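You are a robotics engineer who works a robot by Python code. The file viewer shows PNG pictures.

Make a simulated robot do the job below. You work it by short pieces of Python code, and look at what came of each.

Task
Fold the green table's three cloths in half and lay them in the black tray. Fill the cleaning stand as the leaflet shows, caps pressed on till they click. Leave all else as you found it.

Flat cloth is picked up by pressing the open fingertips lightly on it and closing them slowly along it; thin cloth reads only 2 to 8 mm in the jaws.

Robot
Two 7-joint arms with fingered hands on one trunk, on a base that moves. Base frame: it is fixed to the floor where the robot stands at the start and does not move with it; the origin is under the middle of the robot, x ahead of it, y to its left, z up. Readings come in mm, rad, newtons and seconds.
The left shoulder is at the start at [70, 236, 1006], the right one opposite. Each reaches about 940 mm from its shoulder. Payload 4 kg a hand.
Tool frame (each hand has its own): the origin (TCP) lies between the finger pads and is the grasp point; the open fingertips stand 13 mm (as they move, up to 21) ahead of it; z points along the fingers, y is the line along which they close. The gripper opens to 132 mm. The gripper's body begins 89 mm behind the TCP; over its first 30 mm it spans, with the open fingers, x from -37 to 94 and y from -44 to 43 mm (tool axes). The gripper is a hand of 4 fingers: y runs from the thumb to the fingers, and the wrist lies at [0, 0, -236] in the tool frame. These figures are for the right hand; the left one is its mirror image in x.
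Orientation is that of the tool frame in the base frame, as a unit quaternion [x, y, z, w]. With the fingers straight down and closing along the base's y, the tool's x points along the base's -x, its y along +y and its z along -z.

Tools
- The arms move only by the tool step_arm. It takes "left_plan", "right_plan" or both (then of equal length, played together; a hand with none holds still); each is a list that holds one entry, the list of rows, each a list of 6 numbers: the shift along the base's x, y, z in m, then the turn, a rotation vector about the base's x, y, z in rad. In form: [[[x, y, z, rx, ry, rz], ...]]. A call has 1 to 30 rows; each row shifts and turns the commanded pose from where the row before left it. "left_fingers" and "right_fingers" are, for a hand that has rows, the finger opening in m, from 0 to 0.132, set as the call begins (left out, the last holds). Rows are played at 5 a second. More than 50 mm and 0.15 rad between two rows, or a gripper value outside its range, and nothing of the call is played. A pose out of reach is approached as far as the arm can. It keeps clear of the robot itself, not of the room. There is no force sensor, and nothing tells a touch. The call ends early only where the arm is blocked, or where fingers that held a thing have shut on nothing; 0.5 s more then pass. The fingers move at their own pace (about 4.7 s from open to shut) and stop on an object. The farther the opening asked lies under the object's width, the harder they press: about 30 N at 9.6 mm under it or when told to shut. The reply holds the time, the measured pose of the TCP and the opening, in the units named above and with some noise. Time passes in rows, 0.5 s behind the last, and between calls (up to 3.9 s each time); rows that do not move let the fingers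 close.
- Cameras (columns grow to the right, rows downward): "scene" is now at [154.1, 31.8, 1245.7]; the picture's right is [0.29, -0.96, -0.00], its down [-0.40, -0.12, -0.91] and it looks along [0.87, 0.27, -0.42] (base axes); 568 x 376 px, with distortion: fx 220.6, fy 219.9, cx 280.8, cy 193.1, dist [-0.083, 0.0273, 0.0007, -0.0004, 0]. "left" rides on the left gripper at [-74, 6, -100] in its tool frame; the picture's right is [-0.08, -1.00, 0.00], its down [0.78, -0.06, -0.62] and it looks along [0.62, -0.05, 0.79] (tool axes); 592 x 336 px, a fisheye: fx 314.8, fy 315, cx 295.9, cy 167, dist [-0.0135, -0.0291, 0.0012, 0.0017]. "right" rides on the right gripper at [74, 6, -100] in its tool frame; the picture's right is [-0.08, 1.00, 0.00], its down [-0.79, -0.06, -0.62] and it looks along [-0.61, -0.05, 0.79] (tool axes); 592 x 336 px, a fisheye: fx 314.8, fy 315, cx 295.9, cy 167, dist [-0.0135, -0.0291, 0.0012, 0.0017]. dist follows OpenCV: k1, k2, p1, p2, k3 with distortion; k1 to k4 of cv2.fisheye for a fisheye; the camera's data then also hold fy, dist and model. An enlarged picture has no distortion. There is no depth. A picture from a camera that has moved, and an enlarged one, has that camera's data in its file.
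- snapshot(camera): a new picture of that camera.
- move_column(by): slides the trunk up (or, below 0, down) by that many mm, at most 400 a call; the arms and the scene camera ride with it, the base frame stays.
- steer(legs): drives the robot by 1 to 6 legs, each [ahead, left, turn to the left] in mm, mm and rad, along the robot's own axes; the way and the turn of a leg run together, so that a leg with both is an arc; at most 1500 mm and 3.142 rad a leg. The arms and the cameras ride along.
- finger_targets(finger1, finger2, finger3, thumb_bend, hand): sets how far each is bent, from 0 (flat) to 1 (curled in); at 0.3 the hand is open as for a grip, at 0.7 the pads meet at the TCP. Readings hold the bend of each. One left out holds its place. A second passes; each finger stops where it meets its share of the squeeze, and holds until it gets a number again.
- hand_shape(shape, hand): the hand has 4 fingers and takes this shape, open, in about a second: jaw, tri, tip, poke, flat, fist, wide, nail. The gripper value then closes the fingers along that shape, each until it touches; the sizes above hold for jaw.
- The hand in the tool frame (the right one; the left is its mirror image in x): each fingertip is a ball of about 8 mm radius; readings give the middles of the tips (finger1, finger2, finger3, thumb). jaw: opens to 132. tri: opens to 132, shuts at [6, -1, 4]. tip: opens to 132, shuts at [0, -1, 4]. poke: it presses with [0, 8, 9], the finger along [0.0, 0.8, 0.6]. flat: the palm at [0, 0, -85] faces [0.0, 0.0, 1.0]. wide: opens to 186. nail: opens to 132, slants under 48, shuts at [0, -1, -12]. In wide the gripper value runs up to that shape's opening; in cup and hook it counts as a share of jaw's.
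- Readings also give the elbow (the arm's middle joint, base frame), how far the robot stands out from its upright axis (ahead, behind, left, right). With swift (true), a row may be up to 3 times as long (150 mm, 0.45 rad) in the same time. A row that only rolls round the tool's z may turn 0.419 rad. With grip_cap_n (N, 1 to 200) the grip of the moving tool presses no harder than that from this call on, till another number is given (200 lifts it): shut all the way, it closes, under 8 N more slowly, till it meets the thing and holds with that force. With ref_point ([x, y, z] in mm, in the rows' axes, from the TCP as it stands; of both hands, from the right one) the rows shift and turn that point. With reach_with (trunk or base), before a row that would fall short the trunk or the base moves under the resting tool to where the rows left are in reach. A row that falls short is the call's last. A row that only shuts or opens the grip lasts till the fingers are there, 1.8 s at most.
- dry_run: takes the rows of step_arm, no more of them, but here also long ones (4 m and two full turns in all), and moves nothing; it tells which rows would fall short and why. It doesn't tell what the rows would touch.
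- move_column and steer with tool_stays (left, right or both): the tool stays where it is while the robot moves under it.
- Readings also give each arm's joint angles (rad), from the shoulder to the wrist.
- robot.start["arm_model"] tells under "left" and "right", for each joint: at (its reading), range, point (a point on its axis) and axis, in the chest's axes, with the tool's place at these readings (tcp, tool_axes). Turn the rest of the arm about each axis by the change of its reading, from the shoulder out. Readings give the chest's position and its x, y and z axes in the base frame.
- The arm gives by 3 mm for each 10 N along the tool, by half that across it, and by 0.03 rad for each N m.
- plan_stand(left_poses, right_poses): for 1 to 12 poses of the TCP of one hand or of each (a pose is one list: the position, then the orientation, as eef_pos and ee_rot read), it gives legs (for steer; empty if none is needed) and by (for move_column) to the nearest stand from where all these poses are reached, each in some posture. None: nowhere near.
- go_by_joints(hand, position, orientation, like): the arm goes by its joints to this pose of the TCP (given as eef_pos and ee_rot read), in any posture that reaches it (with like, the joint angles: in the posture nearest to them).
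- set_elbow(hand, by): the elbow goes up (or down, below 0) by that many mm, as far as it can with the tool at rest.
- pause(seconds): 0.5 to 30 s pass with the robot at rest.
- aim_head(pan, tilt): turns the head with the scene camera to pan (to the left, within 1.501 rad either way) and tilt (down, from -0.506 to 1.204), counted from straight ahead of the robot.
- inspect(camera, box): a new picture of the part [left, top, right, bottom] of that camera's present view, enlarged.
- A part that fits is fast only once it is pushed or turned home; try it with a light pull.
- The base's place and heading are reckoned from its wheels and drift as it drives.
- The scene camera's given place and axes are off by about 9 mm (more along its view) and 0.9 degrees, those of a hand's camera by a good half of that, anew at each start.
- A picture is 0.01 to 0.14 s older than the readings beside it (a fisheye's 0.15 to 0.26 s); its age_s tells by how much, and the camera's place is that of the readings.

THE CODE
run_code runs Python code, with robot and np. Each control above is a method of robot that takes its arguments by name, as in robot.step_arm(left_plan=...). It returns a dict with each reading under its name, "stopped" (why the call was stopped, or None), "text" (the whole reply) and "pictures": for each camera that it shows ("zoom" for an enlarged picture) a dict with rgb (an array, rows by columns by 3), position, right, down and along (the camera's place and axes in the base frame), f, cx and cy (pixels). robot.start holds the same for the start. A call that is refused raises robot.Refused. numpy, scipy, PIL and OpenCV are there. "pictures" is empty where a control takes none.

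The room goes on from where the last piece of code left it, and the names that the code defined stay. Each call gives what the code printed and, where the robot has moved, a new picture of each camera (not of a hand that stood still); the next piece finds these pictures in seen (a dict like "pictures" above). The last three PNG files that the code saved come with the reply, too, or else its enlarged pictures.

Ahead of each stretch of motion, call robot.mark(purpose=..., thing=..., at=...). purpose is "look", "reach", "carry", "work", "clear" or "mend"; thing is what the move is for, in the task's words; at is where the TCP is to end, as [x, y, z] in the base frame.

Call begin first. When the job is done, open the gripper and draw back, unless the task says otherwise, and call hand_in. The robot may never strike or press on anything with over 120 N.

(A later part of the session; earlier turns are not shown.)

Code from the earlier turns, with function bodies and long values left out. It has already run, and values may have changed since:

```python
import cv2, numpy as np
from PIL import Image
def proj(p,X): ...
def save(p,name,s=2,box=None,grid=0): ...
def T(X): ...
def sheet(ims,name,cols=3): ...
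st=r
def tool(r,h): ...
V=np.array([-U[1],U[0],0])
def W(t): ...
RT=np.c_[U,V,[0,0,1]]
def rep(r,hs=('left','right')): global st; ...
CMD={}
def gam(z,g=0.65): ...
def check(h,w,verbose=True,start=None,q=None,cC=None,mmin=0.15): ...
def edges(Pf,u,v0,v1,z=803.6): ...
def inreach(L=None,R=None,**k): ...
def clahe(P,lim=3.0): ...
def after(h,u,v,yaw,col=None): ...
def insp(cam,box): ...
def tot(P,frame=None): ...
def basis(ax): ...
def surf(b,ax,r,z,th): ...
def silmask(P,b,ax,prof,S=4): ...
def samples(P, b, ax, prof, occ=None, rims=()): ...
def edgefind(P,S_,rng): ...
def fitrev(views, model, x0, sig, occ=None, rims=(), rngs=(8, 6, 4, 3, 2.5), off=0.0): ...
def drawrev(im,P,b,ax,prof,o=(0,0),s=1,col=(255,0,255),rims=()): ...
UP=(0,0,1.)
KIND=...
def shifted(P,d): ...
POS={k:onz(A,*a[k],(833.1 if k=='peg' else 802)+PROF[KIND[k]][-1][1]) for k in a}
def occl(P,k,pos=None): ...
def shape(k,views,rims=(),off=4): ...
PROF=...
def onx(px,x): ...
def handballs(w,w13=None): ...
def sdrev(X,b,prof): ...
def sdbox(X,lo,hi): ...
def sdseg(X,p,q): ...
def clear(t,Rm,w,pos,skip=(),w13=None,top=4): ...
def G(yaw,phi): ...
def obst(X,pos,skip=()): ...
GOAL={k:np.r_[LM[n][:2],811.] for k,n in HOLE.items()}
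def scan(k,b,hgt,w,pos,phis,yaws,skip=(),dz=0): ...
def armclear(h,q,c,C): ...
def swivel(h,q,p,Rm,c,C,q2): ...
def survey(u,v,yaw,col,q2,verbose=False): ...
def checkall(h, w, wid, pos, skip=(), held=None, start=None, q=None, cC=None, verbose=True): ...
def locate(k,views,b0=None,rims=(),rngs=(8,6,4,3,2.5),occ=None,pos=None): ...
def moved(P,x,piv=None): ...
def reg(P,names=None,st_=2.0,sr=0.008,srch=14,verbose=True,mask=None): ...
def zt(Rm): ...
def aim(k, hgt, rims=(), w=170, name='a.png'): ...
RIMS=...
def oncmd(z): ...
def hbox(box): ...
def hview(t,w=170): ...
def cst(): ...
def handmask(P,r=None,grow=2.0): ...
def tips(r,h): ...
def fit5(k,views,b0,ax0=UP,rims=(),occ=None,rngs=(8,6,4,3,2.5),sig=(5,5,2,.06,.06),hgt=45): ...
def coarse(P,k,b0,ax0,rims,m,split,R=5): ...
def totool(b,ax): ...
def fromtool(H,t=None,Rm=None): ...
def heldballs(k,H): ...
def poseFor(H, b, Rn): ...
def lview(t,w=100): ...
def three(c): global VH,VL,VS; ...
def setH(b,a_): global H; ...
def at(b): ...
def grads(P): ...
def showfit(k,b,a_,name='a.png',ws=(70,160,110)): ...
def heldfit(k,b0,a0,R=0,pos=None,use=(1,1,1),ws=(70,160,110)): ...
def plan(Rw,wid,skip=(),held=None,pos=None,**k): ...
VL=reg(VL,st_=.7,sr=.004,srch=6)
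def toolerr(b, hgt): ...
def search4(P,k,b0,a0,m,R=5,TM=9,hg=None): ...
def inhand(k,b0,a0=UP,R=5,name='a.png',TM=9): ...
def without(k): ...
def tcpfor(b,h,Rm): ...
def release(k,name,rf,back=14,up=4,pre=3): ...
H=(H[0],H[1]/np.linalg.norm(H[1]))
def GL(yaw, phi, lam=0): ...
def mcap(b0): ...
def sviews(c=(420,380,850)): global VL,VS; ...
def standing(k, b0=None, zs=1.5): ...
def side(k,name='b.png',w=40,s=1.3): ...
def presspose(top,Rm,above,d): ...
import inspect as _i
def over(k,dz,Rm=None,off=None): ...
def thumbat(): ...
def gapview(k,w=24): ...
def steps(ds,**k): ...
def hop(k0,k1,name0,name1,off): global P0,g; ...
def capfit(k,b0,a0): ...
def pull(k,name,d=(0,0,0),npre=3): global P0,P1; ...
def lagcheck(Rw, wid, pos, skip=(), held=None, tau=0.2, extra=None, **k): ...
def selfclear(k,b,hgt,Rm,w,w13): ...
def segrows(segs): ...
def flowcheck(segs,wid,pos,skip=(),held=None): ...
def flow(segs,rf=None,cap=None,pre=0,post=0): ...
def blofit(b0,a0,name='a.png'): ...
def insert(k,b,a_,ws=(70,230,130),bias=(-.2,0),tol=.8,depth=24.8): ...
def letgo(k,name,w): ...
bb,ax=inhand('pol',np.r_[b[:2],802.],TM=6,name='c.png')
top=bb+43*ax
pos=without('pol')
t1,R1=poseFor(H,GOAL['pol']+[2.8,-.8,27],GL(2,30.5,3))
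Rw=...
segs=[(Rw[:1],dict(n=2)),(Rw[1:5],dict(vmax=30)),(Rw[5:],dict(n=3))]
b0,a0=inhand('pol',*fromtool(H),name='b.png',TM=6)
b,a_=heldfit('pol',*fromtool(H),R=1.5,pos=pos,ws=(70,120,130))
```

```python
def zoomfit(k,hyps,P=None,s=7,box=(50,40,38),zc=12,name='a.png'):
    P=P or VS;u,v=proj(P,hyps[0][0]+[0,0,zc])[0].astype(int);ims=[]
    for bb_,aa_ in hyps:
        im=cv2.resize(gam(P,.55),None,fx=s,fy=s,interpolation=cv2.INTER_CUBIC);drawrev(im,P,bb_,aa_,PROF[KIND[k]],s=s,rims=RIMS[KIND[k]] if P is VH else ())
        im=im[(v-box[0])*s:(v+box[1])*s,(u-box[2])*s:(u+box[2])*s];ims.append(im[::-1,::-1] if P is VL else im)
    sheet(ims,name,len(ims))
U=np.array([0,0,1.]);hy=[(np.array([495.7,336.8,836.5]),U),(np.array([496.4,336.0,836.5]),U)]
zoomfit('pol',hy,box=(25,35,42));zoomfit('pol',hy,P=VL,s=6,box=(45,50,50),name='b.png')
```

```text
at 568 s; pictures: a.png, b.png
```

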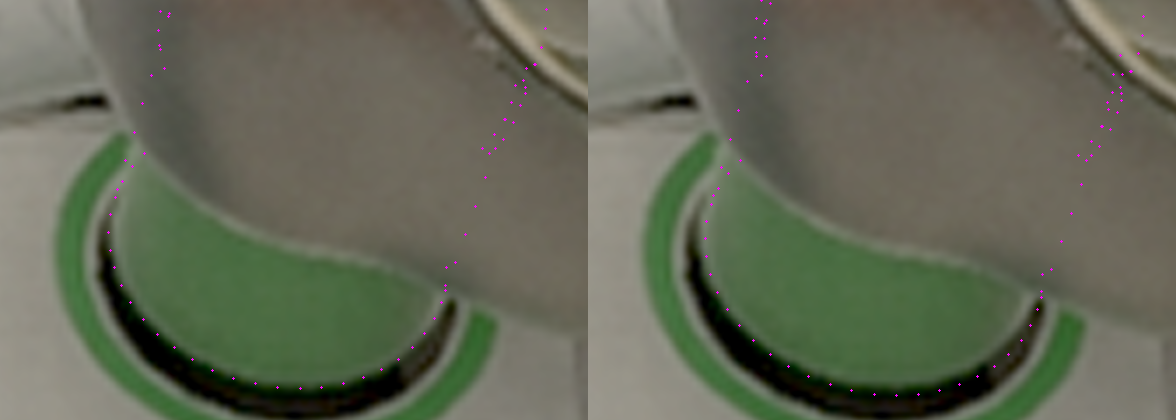

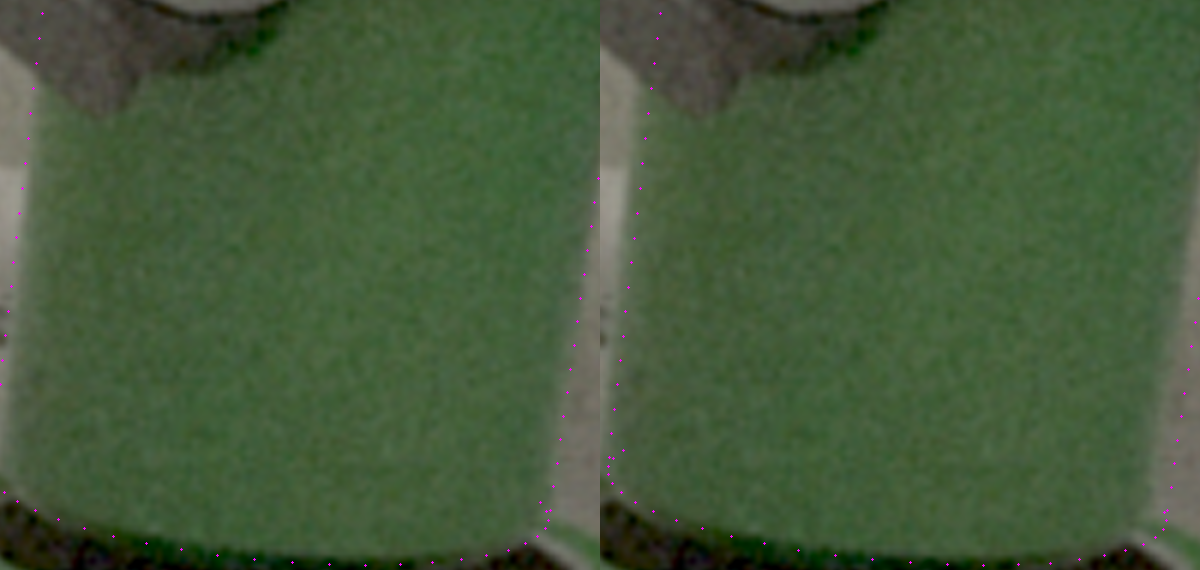

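```python
r=steps([(.6,-.9,-1.5),(0,0,-3.5),(0,0,-5),(0,0,-5),(0,0,-4),(0,0,-2.5)])
P=lview(GOAL['pol']+[0,0,30],40);save(gam(P,.55)[::-1,::-1],'b.png',1.5)
```

```text
t 569.5 stopped None base [   0.  -313.4] -0.1 chest z 1383.0
  right [857.4 333.3 857.4] z [ 0.029  0.503 -0.864] y [0.998 0.039 0.056] w 29.4 bend [0.62, 0.6, 0.61, 0.61] q [ 0.23  0.18 -0.3   1.51 -0.14 -1.18  1.98] elbow [1056. -133. 1056.]
   off cmd [-877.2    1.4 -877.2] [[23.6, 21.0, 4.8], [0.2, 25.3, 5.5], [-22.6, 23.0, 4.7], [-0.7, -25.8, 3.5]] thumb [831.8 333.4 852.6]
at 570 s; pictures: scene, right, b.png
```

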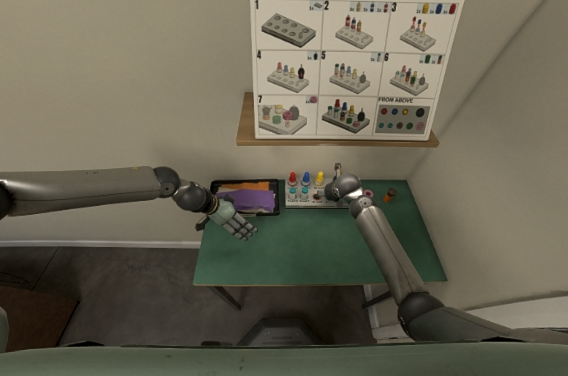

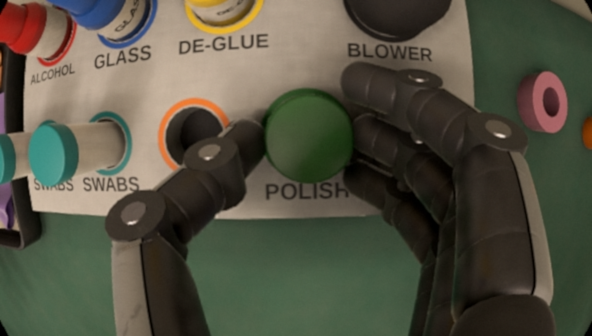

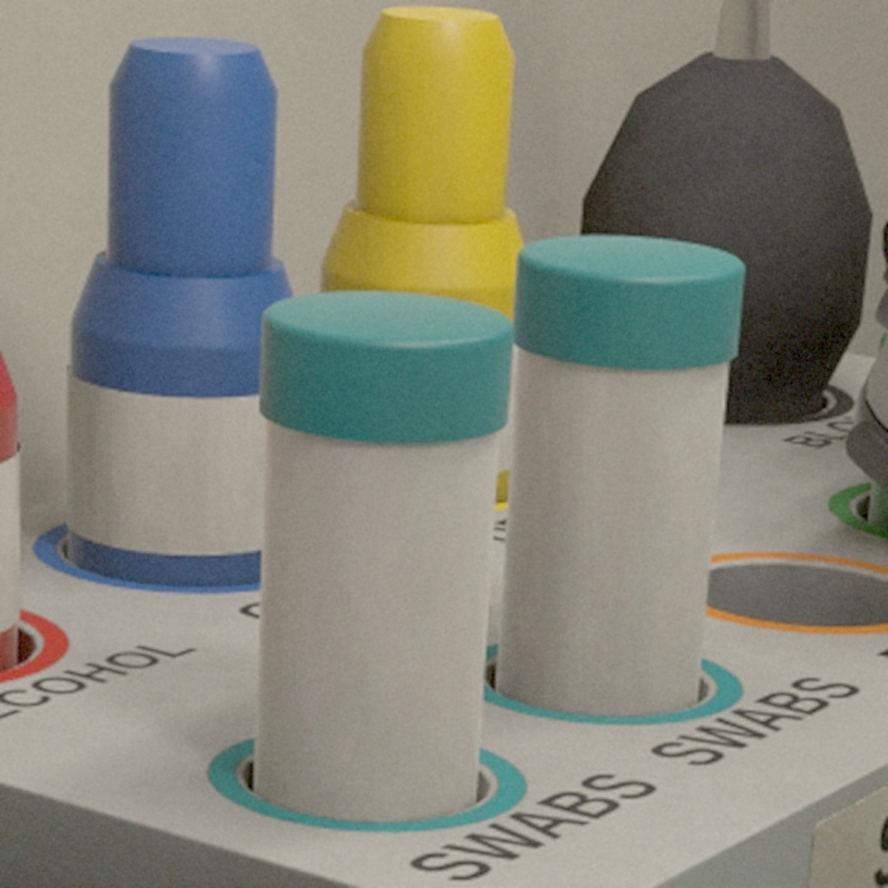

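```python
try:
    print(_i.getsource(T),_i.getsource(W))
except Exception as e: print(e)
U=RT[:,0].copy();print(U,V,RT)
CMD['right']=(W(np.array([499.2,331.9,856.2])),CMD['right'][1])
p,Rm=tool(st,'right');print(T(p).round(1),(T(p)-T(CMD['right'][0])).round(1));rep(st,('right','left'))
P=lview(GOAL['pol']+[0,0,30],40);save(gam(P,.55)[::-1,::-1],'b.png',1.5)
```

```text
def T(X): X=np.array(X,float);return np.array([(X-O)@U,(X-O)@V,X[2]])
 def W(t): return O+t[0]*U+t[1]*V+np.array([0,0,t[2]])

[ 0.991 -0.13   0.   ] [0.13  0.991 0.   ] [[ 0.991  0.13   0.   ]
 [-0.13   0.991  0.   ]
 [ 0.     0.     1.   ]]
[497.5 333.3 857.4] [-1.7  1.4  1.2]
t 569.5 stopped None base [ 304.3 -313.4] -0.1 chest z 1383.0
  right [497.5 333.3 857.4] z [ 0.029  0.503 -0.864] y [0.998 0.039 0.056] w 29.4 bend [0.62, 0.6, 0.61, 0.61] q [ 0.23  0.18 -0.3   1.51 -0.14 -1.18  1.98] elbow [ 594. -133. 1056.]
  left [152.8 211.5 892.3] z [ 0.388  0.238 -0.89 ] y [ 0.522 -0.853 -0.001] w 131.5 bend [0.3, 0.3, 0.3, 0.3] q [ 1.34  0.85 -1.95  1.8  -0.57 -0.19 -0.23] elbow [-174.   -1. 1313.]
at 570 s; pictures: b.png
```

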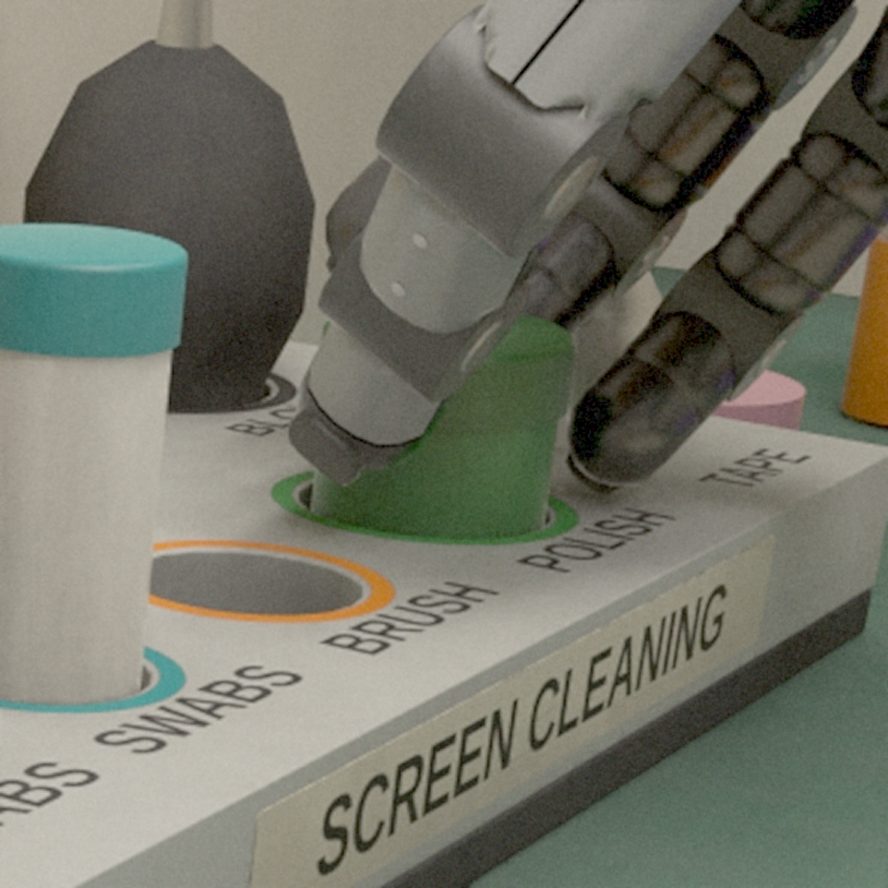

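```python
robot.mark(purpose='clear',thing='polish jar',at=list(CMD['right'][0]+[0,0,25]))
r=steps([(0,0,1.5),(0,0,0),(0,0,0)],right_fingers=.042,grip_cap_n=200);POS['pol']=GOAL['pol'].copy()
three(GOAL['pol']+[0,0,40]);showfit('pol',GOAL['pol'],np.array([0,0,1.]),name='b.png',ws=(70,120,130))
for ph in (15,20,25):
    for yw in (-50,-55,-60):
        Rq=G(yw,ph);print(ph,yw,[(float(a),b_,c) for a,b_,c in clear(tcpfor(GOAL['bru'],56,Rq),Rq,41,POS,('bru',),top=3)],[(float(a),b_,c) for a,b_,c in clear(tcpfor(GOAL['bru']+[0,0,28],56,Rq),Rq,30,POS,('bru',),top=2)],selfclear('bru',GOAL['bru'],56,Rq,31,22))
```

```text
t 570.6 stopped None base [ 304.3 -313.4] -0.1 chest z 1382.9
  right [498.  333.3 857.4] z [ 0.028  0.502 -0.865] y [0.998 0.039 0.054] w 41.2 bend [0.59, 0.57, 0.58, 0.58] q [ 0.23  0.18 -0.29  1.51 -0.15 -1.18  1.98] elbow [ 594. -134. 1056.]
   off cmd [-1.2  1.4 -0.3] [[22.8, 26.9, 5.1], [-0.5, 29.4, 4.9], [-23.1, 29.3, 4.8], [-0.4, -30.1, 4.0]] thumb [468.1 333.8 852.1]
reg [-0.6 -0.2  0.3] [-0.01 -0.06  0.12] pts {'alc': 42, 'gla': 42, 'deg': 35, 'blo': 0, 'sw1': 43, 'sw2': 43, 'bru': 35, 'pol': 0} res 0.25
reg [ 0.2  0.  -0.3] [-0.08 -0.07 -0.06] pts {'alc': 0, 'gla': 5, 'deg': 0, 'blo': 3, 'sw1': 43, 'sw2': 32, 'bru': 34, 'pol': 11} res 0.30
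reg [-3.4  0.8  0.1] [0.08 0.23 0.6 ] pts {'alc': 0, 'gla': 18, 'deg': 33, 'blo': 25, 'sw1': 0, 'sw2': 24, 'bru': 32, 'pol': 11} res 0.48
15 -50 [(10.4, 'sw2', 'th'), (10.9, 'pol', 'f1'), (19.5, 'stand', 'f3')] [(5.7, 'shelf', 'wrist'), (20.4, 'sw2', 'th')] {'f1': 3.0, 'f2': -2.3, 'f3': 5.3, 'th': 0.9, 'palm': 82.8}
15 -55 [(11.3, 'pol', 'f1'), (13.7, 'sw2', 'th'), (17.6, 'cb', 'th')] [(5.7, 'shelf', 'wrist'), (22.5, 'sw2', 'th')] {'f1': 3.0, 'f2': -2.3, 'f3': 5.3, 'th': 0.9, 'palm': 82.8}
15 -60 [(11.9, 'pol', 'f1'), (15.3, 'cb', 'th'), (17.0, 'sw2', 'th')] [(5.7, 'shelf', 'wrist'), (24.7, 'sw2', 'th')] {'f1': 3.0, 'f2': -2.3, 'f3': 5.3, 'th': 0.9, 'palm': 82.8}
20 -50 [(8.5, 'sw2', 'th'), (12.9, 'pol', 'f1'), (17.6, 'stand', 'f3')] [(12.0, 'shelf', 'wrist'), (20.4, 'sw2', 'th')] {'f1': 2.8, 'f2': -2.3, 'f3': 5.3, 'th': 0.9, 'palm': 81.7}
20 -55 [(11.8, 'sw2', 'th'), (13.3, 'pol', 'f1'), (17.6, 'stand', 'f3')] [(12.0, 'shelf', 'wrist'), (22.5, 'sw2', 'th')] {'f1': 2.8, 'f2': -2.3, 'f3': 5.3, 'th': 0.9, 'palm': 81.7}
20 -60 [(13.9, 'pol', 'f1'), (15.1, 'sw2', 'th'), (16.0, 'cb', 'th')] [(12.0, 'shelf', 'wrist'), (24.6, 'sw2', 'th')] {'f1': 2.8, 'f2': -2.3, 'f3': 5.3, 'th': 0.9, 'palm': 81.7}
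25 -50 [(6.6, 'sw2', 'th'), (14.9, 'pol', 'f1'), (15.7, 'stand', 'f3')] [(20.0, 'shelf', 'wrist'), (20.2, 'sw2', 'th')] {'f1': 2.9, 'f2': -2.3, 'f3': 5.1, 'th': 0.9, 'palm': 80.7}
25 -55 [(9.9, 'sw2', 'th'), (15.3, 'pol', 'f1'), (15.7, 'stand', 'f3')] [(20.0, 'shelf', 'wrist'), (22.2, 'sw2', 'th')] {'f1': 2.9, 'f2': -2.3, 'f3': 5.1, 'th': 0.9, 'palm': 80.7}
25 -60 [(13.3, 'sw2', 'th'), (15.7, 'stand', 'f3'), (15.9, 'pol', 'f1')] [(20.0, 'shelf', 'wrist'), (24.3, 'sw2', 'th')] {'f1': 2.9, 'f2': -2.3, 'f3': 5.1, 'th': 0.9, 'palm': 80.7}
at 571 s; pictures: scene, right, b.png
```

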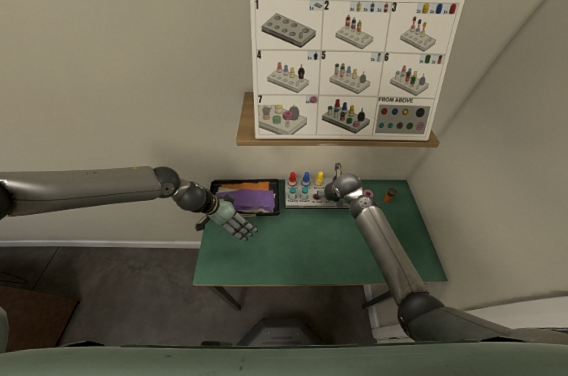

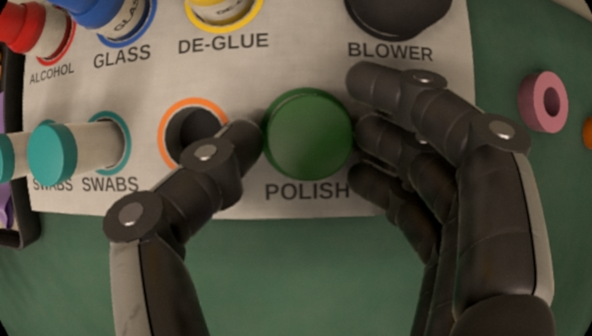

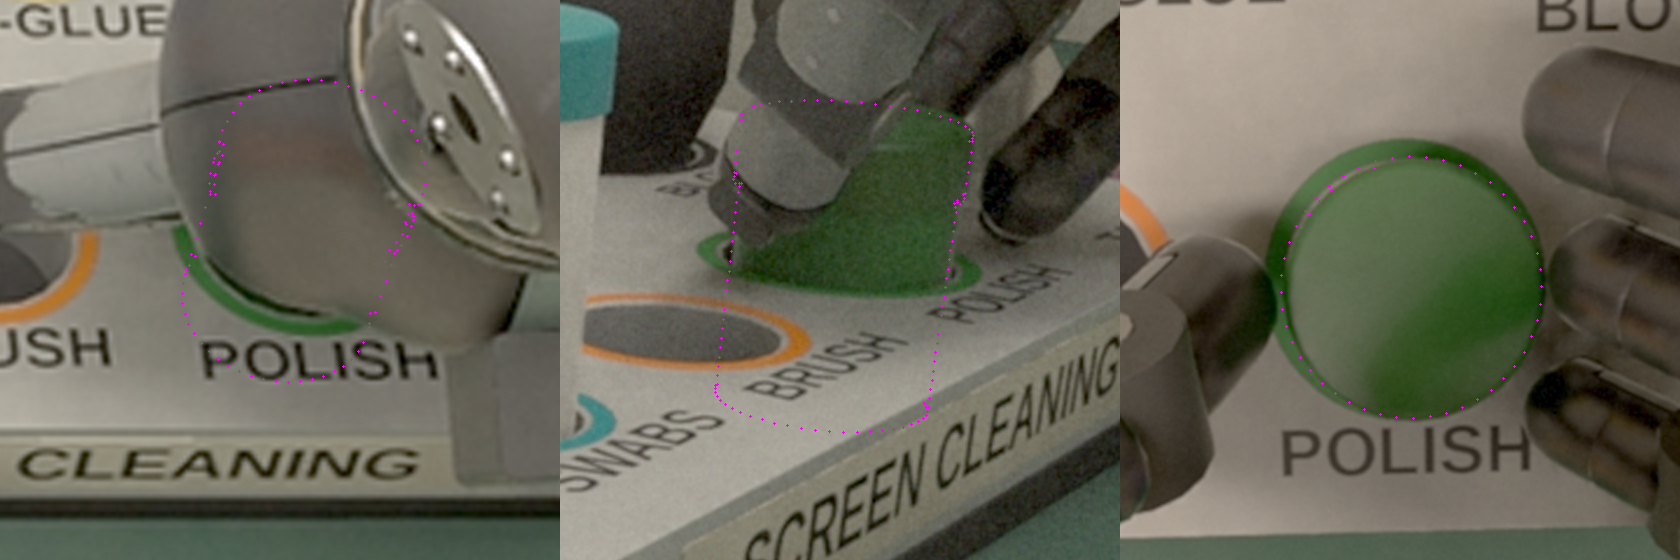

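```python
HBR=55
t=T(CMD['right'][0]);Rc=CMD['right'][1];Rg=G(-35,20);g=tcpfor(POS['bru']+[2.5,-2,-1.2],HBR,Rg);ap=-zt(Rg)
segs=[([(t-16*zt(Rc)+[0,0,3],Rc),(t-38*zt(Rc)+[2,0,6],Rc)],dict(n=3)),([(t+[60,-30,50],GL(-6,28,2)),((660,308,908),G(-24,23)),(g+55*ap+[-10,-4,-4],G(-33,20.5))],dict(vmax=42)),([(g+26*ap,Rg)],dict(n=3))]
ok,cl=flowcheck(segs,43,POS)
checkall('right',[(g,Rg)],44,POS,start=(W(g+26*ap),Rg))
Rq=G(-55,20);print(check('right',[x for w,k in segs for x in w]+[(g,Rg),(g+[-20,-40,50],G(-40,20)),((560,280,905),G(-50,20)),(tcpfor(GOAL['bru']+[0,0,28],HBR,Rq),Rq),(tcpfor(GOAL['bru'],HBR,Rq),Rq)]))
```

```text
right OK shelf gap 61, wall gap 171, err 0.0, margin 0.53 (j6) end [ 0.39  0.23  0.16  1.31 -0.08 -1.4   2.06] marg 0.60 elbow [ 623.  -85. 1083.] j5 [ 686.  190. 1095.]
   13 rows [(1.4, 'pol', 'th', 0), (2.7, 'stand', 'f3', 0), (4.2, 'shelf', 'wrist', 9), (7.2, 'peg', 'f2', 0), (12.8, 'bru', 'th', 12), (19.3, 'blo', 'f1', 0)] every row is in reach
  clear [(3.5, 'bru', 'th', [746, 338, 866]), (27.0, 'shelf', 'wrist', [742, 333, 884]), (37.5, 'table', 'f3', [747, 340, 860]), (41.0, 'tape', 'th', [747, 340, 860]), (47.6, 'bracket', 'wrist', [742, 333, 884])]
right OK shelf gap 58, wall gap 166, err 0.1, margin 0.22 (j7) end [ 0.58  0.03 -0.63  1.13  0.31 -1.57  2.77] marg 0.24 elbow [ 531.  -30. 1105.] j5 [ 394.  215. 1083.]
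True
at 571 s; pictures: scene
```

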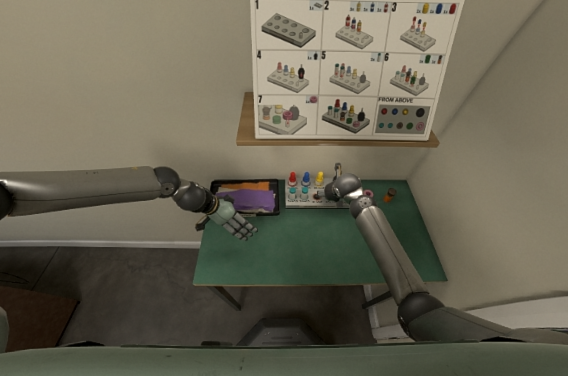

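```python
segs=[([(t-16*zt(Rc)+[0,0,3],Rc),(t-36*zt(Rc)+[2,0,5],Rc)],dict(n=3)),([(t+[60,-30,44],GL(-6,29,2)),((660,306,900),G(-24,25)),(g+46*ap+[-12,-8,-4],G(-33,21.5))],dict(vmax=42)),([(g+24*ap,Rg)],dict(n=3))]
ok,cl=flowcheck(segs,43,POS)
if ok and cl>1:
    robot.mark(purpose='reach',thing='brush',at=list(W(g)))
    ok=flow(segs,post=1,rf=45)
    b=aim('bru',60,RIMS['bru'],w=200,name='a.png')
    sviews();standing('pol');save(gam(VL,.6)[::-1,::-1],'b.png',1.5)
```

```text
right OK shelf gap 71, wall gap 171, err 0.0, margin 0.56 (j6) end [ 0.39  0.23  0.16  1.3  -0.09 -1.4   2.06] marg 0.61 elbow [ 623.  -84. 1083.] j5 [ 687.  190. 1094.]
   13 rows [(1.4, 'pol', 'th', 0), (2.7, 'stand', 'f3', 0), (7.2, 'peg', 'f2', 0), (11.3, 'bru', 'th', 15), (14.2, 'shelf', 'wrist', 9), (19.3, 'blo', 'f1', 0)] every row is in reach
t 573.6 stopped None base [ 304.3 -313.4] -0.1 chest z 1382.9
  right [742.2 334.9 882.7] z [ 0.198  0.28  -0.939] y [ 0.82  -0.572  0.003] w 45.1 bend [0.57, 0.57, 0.57, 0.56] q [ 0.38  0.23  0.16  1.31 -0.08 -1.4   2.06] elbow [ 623.  -87. 1082.]
   off cmd [-0.5  1.5  0.1] rot [-0.05 -0.18  0.13] [[22.7, 30.0, 6.1], [-0.1, 30.0, 4.9], [-23.1, 30.0, 4.6], [-0.5, -32.0, 3.3]]
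bru seen at [751.4 340.2 799. ] shift [ 4.  -2.1 -3. ] res 0.23
reg [-0.9 -0.8  0.7] [ 0.01 -0.03  0.06] pts {'alc': 41, 'gla': 39, 'deg': 40, 'blo': 33, 'sw1': 43, 'sw2': 43, 'bru': 59, 'pol': 43} res 0.24
reg [-0.2 -0.1 -0.2] [ 0.   -0.   -0.03] pts {'alc': 37, 'gla': 22, 'deg': 0, 'blo': 15, 'sw1': 43, 'sw2': 33, 'bru': 43, 'pol': 43} res 0.28
pol top [496.6 335.7 854. ] off [ 0.2 -0.3  0.2] tilt [-2.1 -0.5] 0.24
at 574 s; pictures: scene, right, a.png, b.png
```

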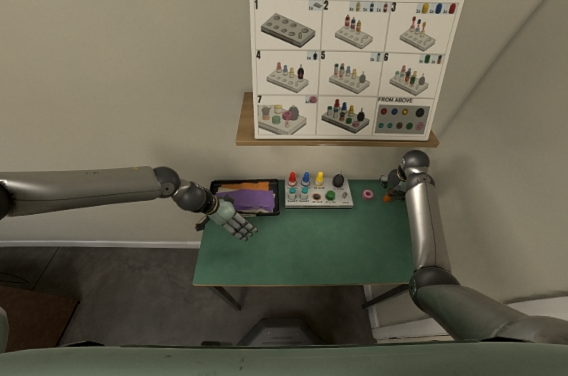

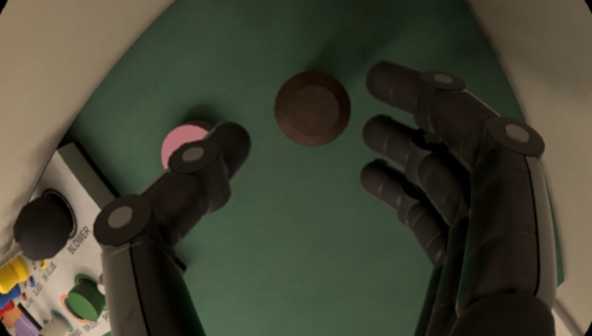

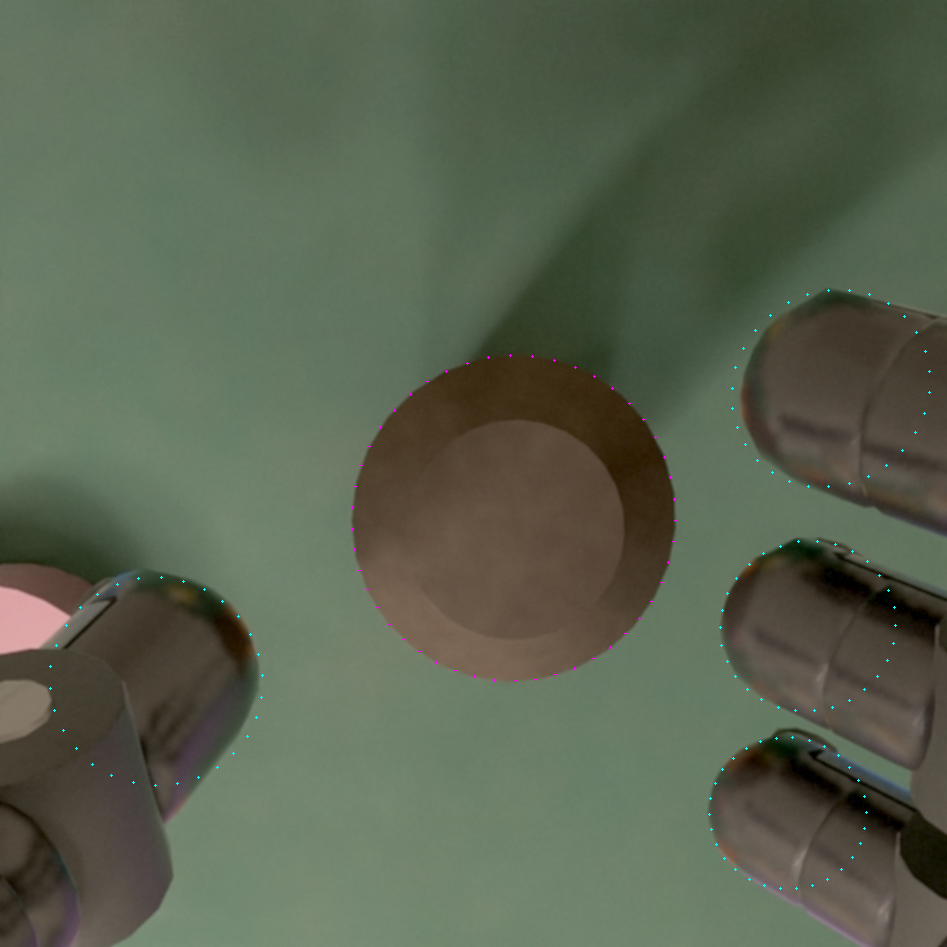

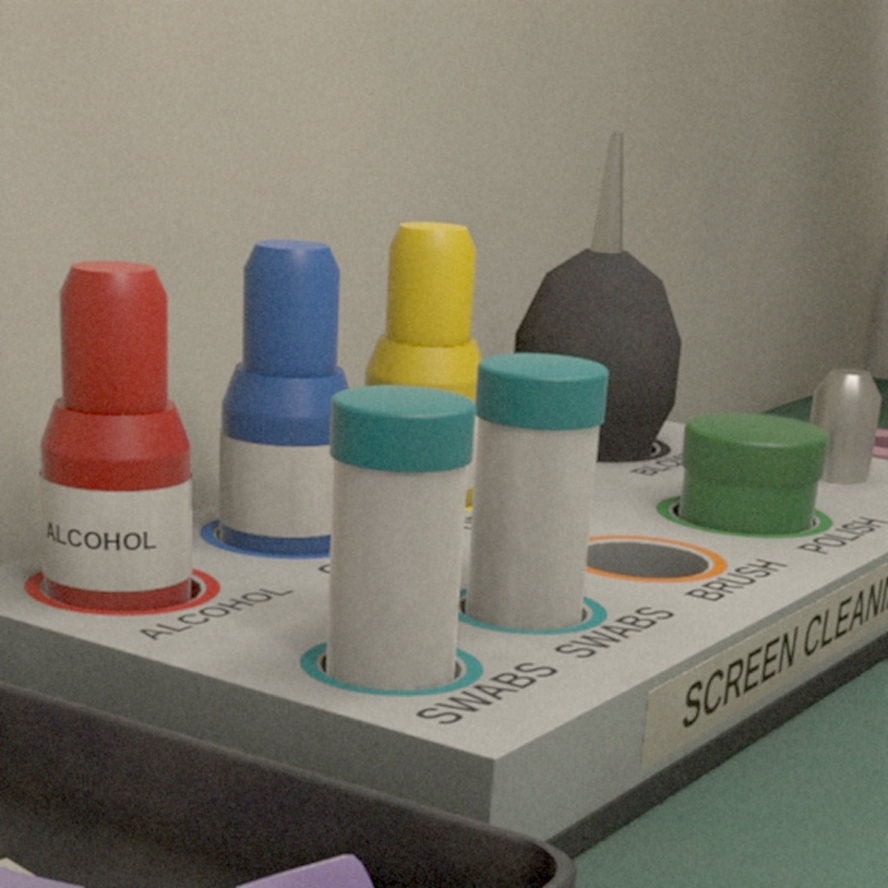

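```python
HBR=53.5;PROF['bru']=[(14,0),(14,35.5),(12.2,35.51),(12.2,41.4),(17.1,59.6),(11,64.5)]
g=tcpfor(np.r_[b[:2],800.7],HBR,Rg)+.5*(RT.T@Rg)[:,1]
ok=flow([([(g+13*ap,Rg),(g,Rg)],dict(n=4))],post=1)
b=aim('bru',60,RIMS['bru'],w=190,name='a.png');d=toolerr(np.r_[b[:2],800.7],HBR)
P=lview([747,342,840],24);im=cv2.resize(gam(P,.5),None,fx=1.5,fy=1.5);drawrev(im,P,POS['bru'],UP,PROF['bru'],s=1.5);Image.fromarray(im[::-1,::-1]).save('b.png')
```

```text
t 574.6 stopped None base [ 304.3 -313.4] -0.1 chest z 1382.9
  right [748.9 341.  857.5] z [ 0.198  0.277 -0.94 ] y [ 0.82  -0.572  0.004] w 45.1 bend [0.57, 0.57, 0.57, 0.56] q [ 0.41  0.24  0.15  1.21 -0.07 -1.32  2.05] elbow [ 624.  -80. 1086.]
   off cmd [-0.5  1.3 -0.9] rot [-0.2  -0.14  0.12] [[22.7, 30.0, 6.1], [-0.1, 30.0, 4.9], [-23.1, 30.0, 4.6], [-0.5, -32.0, 3.3]]
bru seen at [749.1 340.2 800.3] shift [ 1.8 -2.1 -1.7] res 0.44
needed shift [-2.68  0.29  0.  ] along closing line -2.36
at 575 s; pictures: scene, right, a.png, b.png
```

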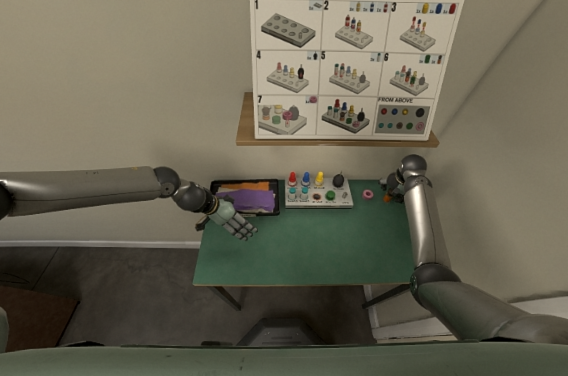

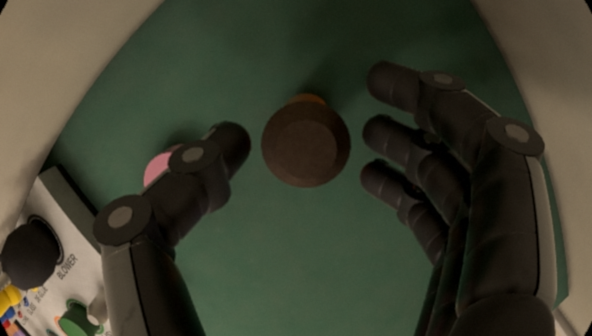

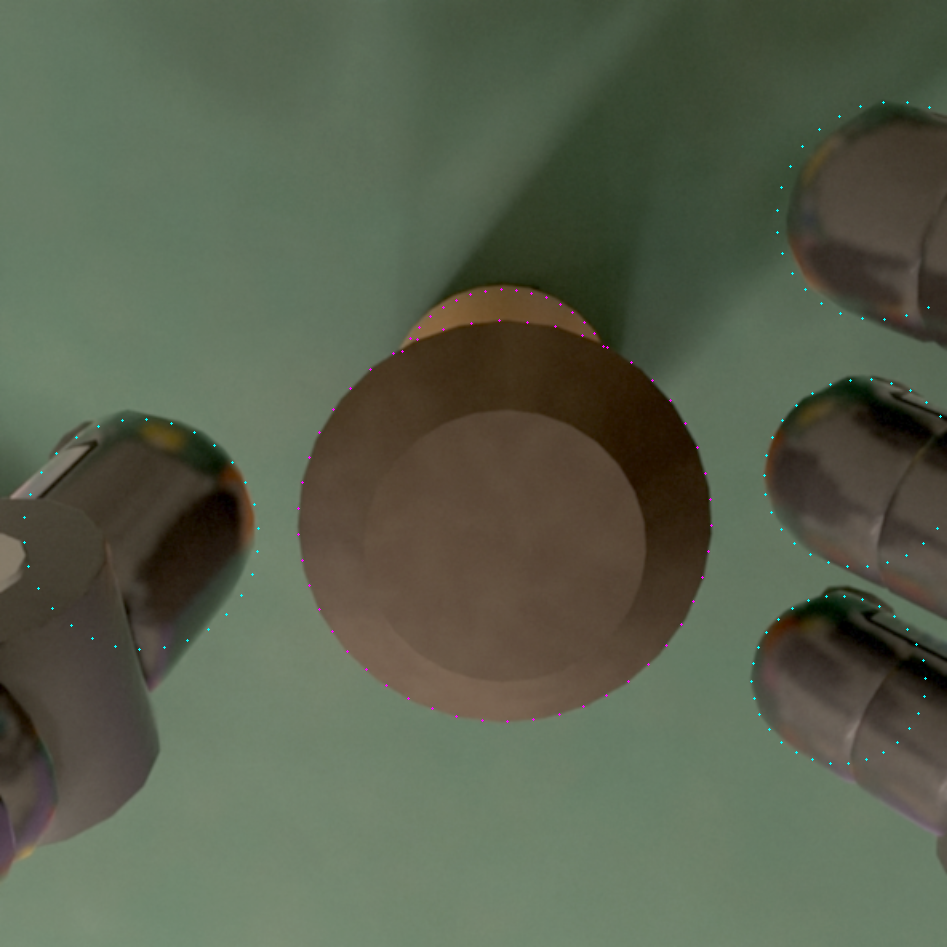

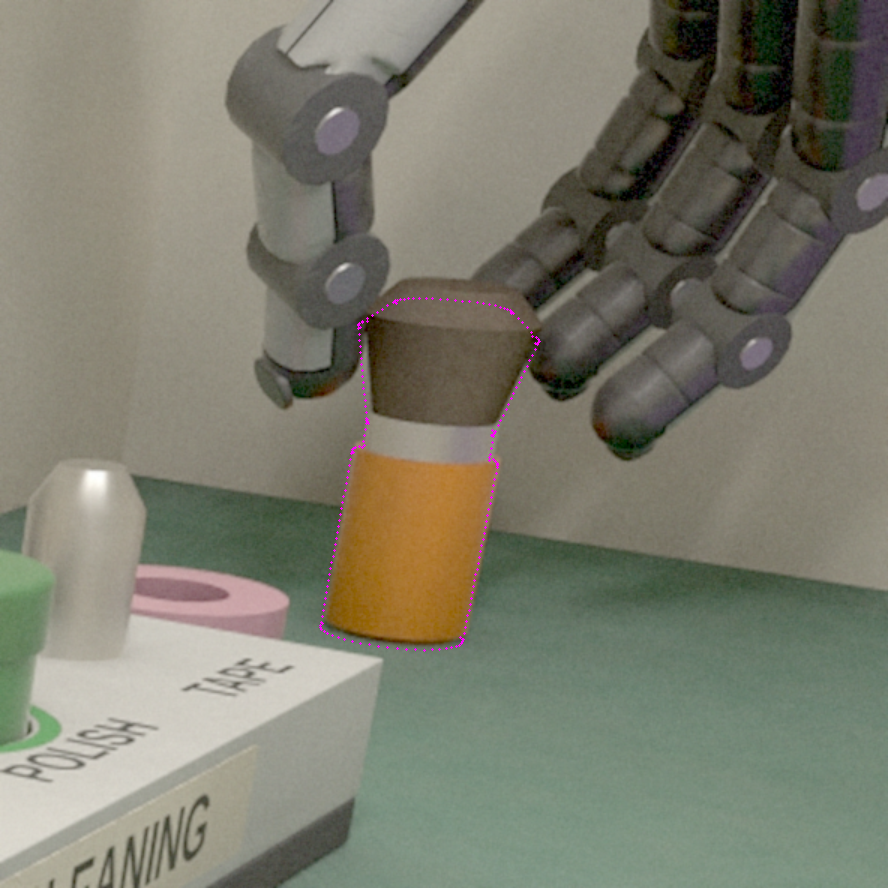

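```python
PROF['bru']=[(13.7,0),(13.7,35.3),(12.2,35.31),(12.2,41.4),(17.1,60),(10.7,66.5)]
r=steps([(-2.1,.5,0.5),(0,0,0),(0,0,0),(0,0,0),(0,0,0)],right_fingers=.026,grip_cap_n=18)
bb,ax=inhand('bru',np.r_[b[:2],800.5],TM=6,name='c.png')
P=lview([747,342,840],24);im=cv2.resize(gam(P,.5),None,fx=1.5,fy=1.5);drawrev(im,P,POS['bru']+[0,0,1],UP,PROF['bru'],s=1.5);Image.fromarray(im[::-1,::-1]).save('b.png')
```

```text
t 576.1 stopped None base [ 304.3 -313.4] -0.1 chest z 1382.9
  right [747.2 341.  858. ] z [ 0.199  0.278 -0.94 ] y [ 0.82  -0.572  0.005] w 27.1 bend [0.63, 0.61, 0.63, 0.63] q [ 0.4   0.23  0.14  1.21 -0.07 -1.32  2.05] elbow [ 624.  -80. 1086.]
   off cmd [-0.2  0.8 -0.9] [[22.8, 19.8, 4.4], [-0.1, 22.5, 4.4], [-23.5, 18.8, 3.7], [0.4, -19.1, 1.8]] thumb [732.1 352.8 856.4]
bru in hand [748.9 340.5 803.9] tilt [-1.  -0.8] 0.24
at 576 s; pictures: scene, right, c.png, b.png
```

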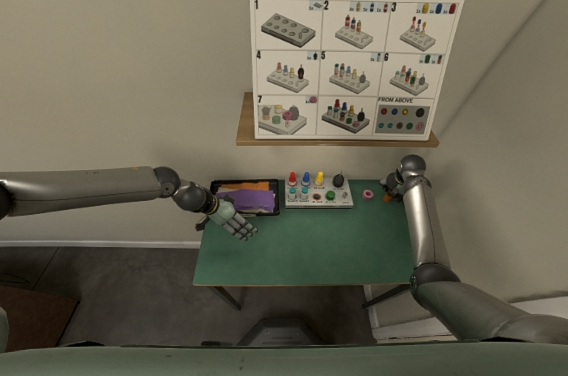

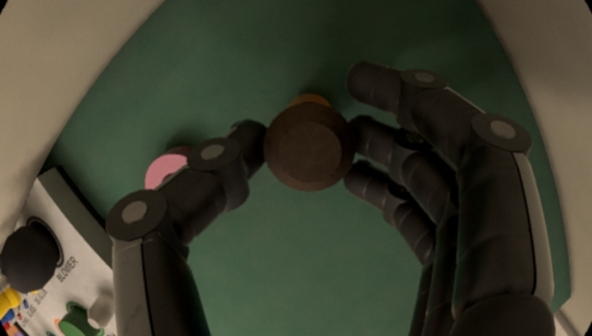

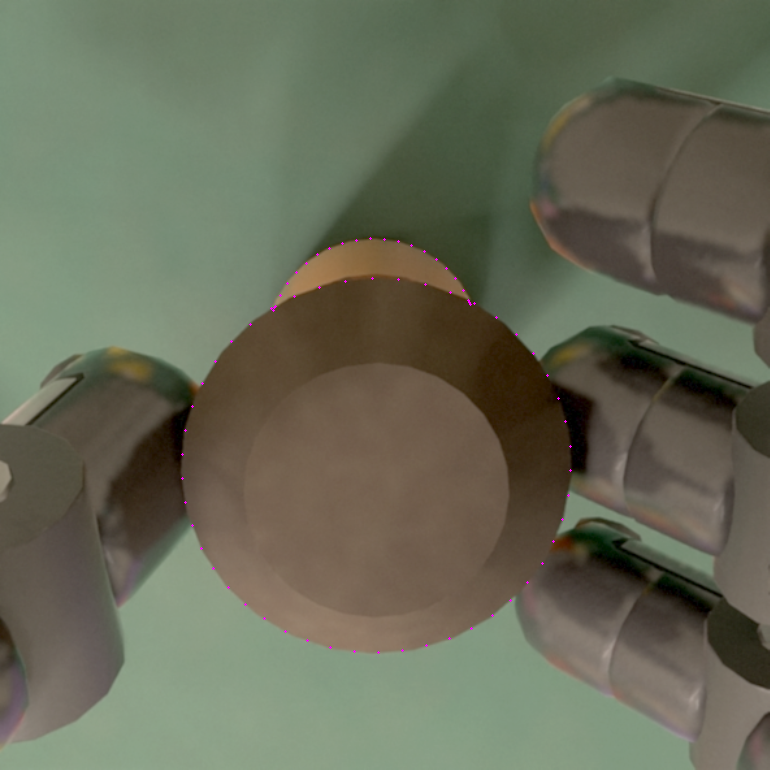

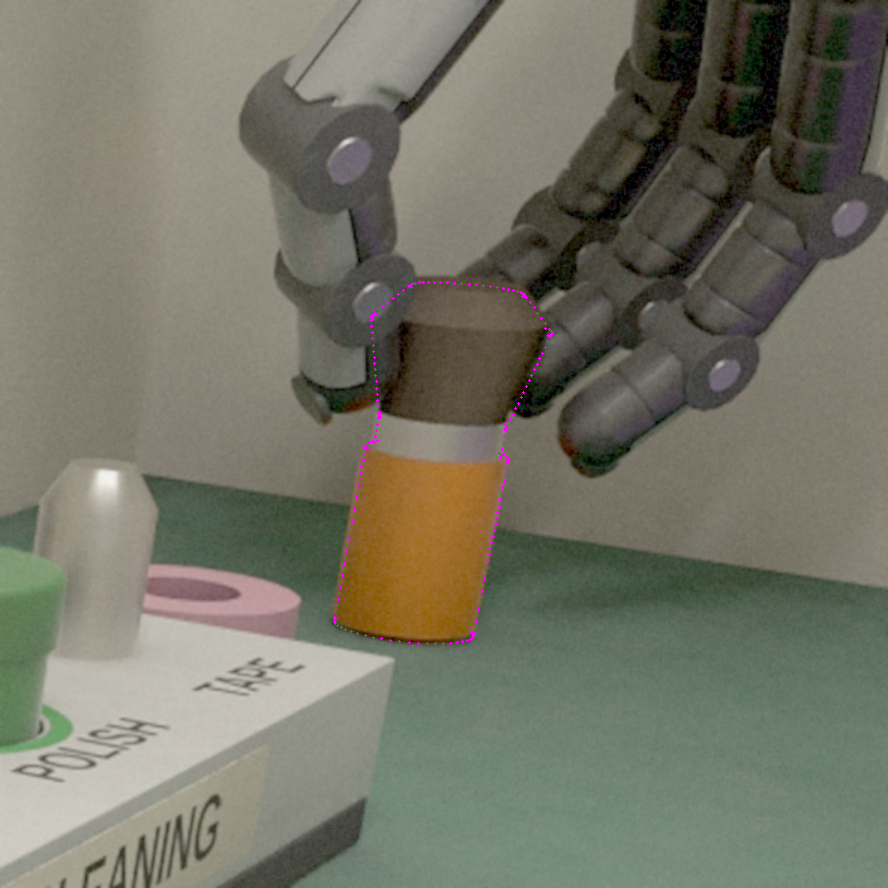

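```python
setH(np.r_[bb[:2]-[.5,.4],801.5],UP);pos=without('bru')
t1,R1=poseFor(H,GOAL['bru']+[2.8,-.8,26.5],G(-55,20))
Rw=[poseFor(H,(746,336,822),G(-35,20)),poseFor(H,(712,306,840),G(-38,21.5)),poseFor(H,(600,284,843),G(-46,22)),poseFor(H,(490,290,843),G(-53,22)),poseFor(H,(452,322,842),G(-55,21)),(t1,R1)]
Rw=[(t_,G(y_,p_)) for (t_,_),(y_,p_) in zip(Rw[:5],((-35,20),(-38,21.5),(-46,22),(-53,22),(-55,21)))]+[Rw[5]]
segs=[(Rw[:1],dict(n=2)),(Rw[1:5],dict(vmax=40)),(Rw[5:],dict(n=2))]
ok,cl=flowcheck(segs,27,pos,skip=('table',),held=heldballs('bru',H))
if ok and cl>3:
    robot.mark(purpose='carry',thing='brush',at=list(W(t1-[0,0,26.5])))
    ok=flow(segs,post=1)
    three(GOAL['bru']+[0,0,40]);b0,a0=inhand('bru',*fromtool(H),name='b.png',TM=6);b,a_=heldfit('bru',b0+VH['_x'][:3]*[1,1,0],a0,R=4,pos=pos,ws=(70,170,130))
```

```text
right OK shelf gap 70, wall gap 166, err 0.0, margin 0.22 (j7) end [ 0.58  0.05 -0.63  1.21  0.3  -1.64  2.77] marg 0.23 elbow [ 540.  -28. 1106.] j5 [ 399.  216. 1102.]
   14 rows [(4.4, 'stand', 'held', 16), (5.7, 'pol', 'held', 11), (13.2, 'shelf', 'wrist', 11), (23.4, 'sw2', 'th', 13), (28.2, 'peg', 'held', 9), (33.1, 'tape', 'held', 5)] every row is in reach
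t 580.3 stopped None base [ 304.3 -313.4] -0.1 chest z 1383.0
  right [443.6 337.5 894.9] z [ 0.284  0.203 -0.937] y [ 0.574 -0.819 -0.004] w 25.6 bend [0.62, 0.61, 0.62, 0.63] q [ 0.58  0.06 -0.66  1.22  0.39 -1.64  2.7 ] elbow [ 540.  -30. 1106.]
   off cmd [-0.6  1.7 -0. ] rot [ 0.43 -0.25  0.04] [[23.1, 22.2, 4.7], [0.3, 22.1, 5.3], [-23.9, 20.6, 4.2], [0.1, -21.9, 3.6]]
reg [-0.6 -0.6  0.8] [-0.02 -0.05  0.11] pts {'alc': 31, 'gla': 0, 'deg': 0, 'blo': 4, 'sw1': 41, 'sw2': 41, 'bru': 20, 'pol': 0} res 0.19
reg [ 0.2 -0.3 -0.1] [-0.01 -0.04 -0.06] pts {'alc': 6, 'gla': 14, 'deg': 1, 'blo': 0, 'sw1': 41, 'sw2': 32, 'bru': 26, 'pol': 23} res 0.29
reg [-3.3  1.2  0.7] [0.05 0.01 0.17] pts {'alc': 15, 'gla': 39, 'deg': 41, 'blo': 0, 'sw1': 7, 'sw2': 9, 'bru': 27, 'pol': 20} res 0.33
bru in hand [446.5 336.6 839.6] tilt [-1.5 -1.6] 0.35
bru base [443.2 337.9 840. ] tilt [-1.4 -1.5] off goal [ 0.7  1.8 29. ] [27, 116, 60]
at 580 s; pictures: scene, right, b.png, a.png
```

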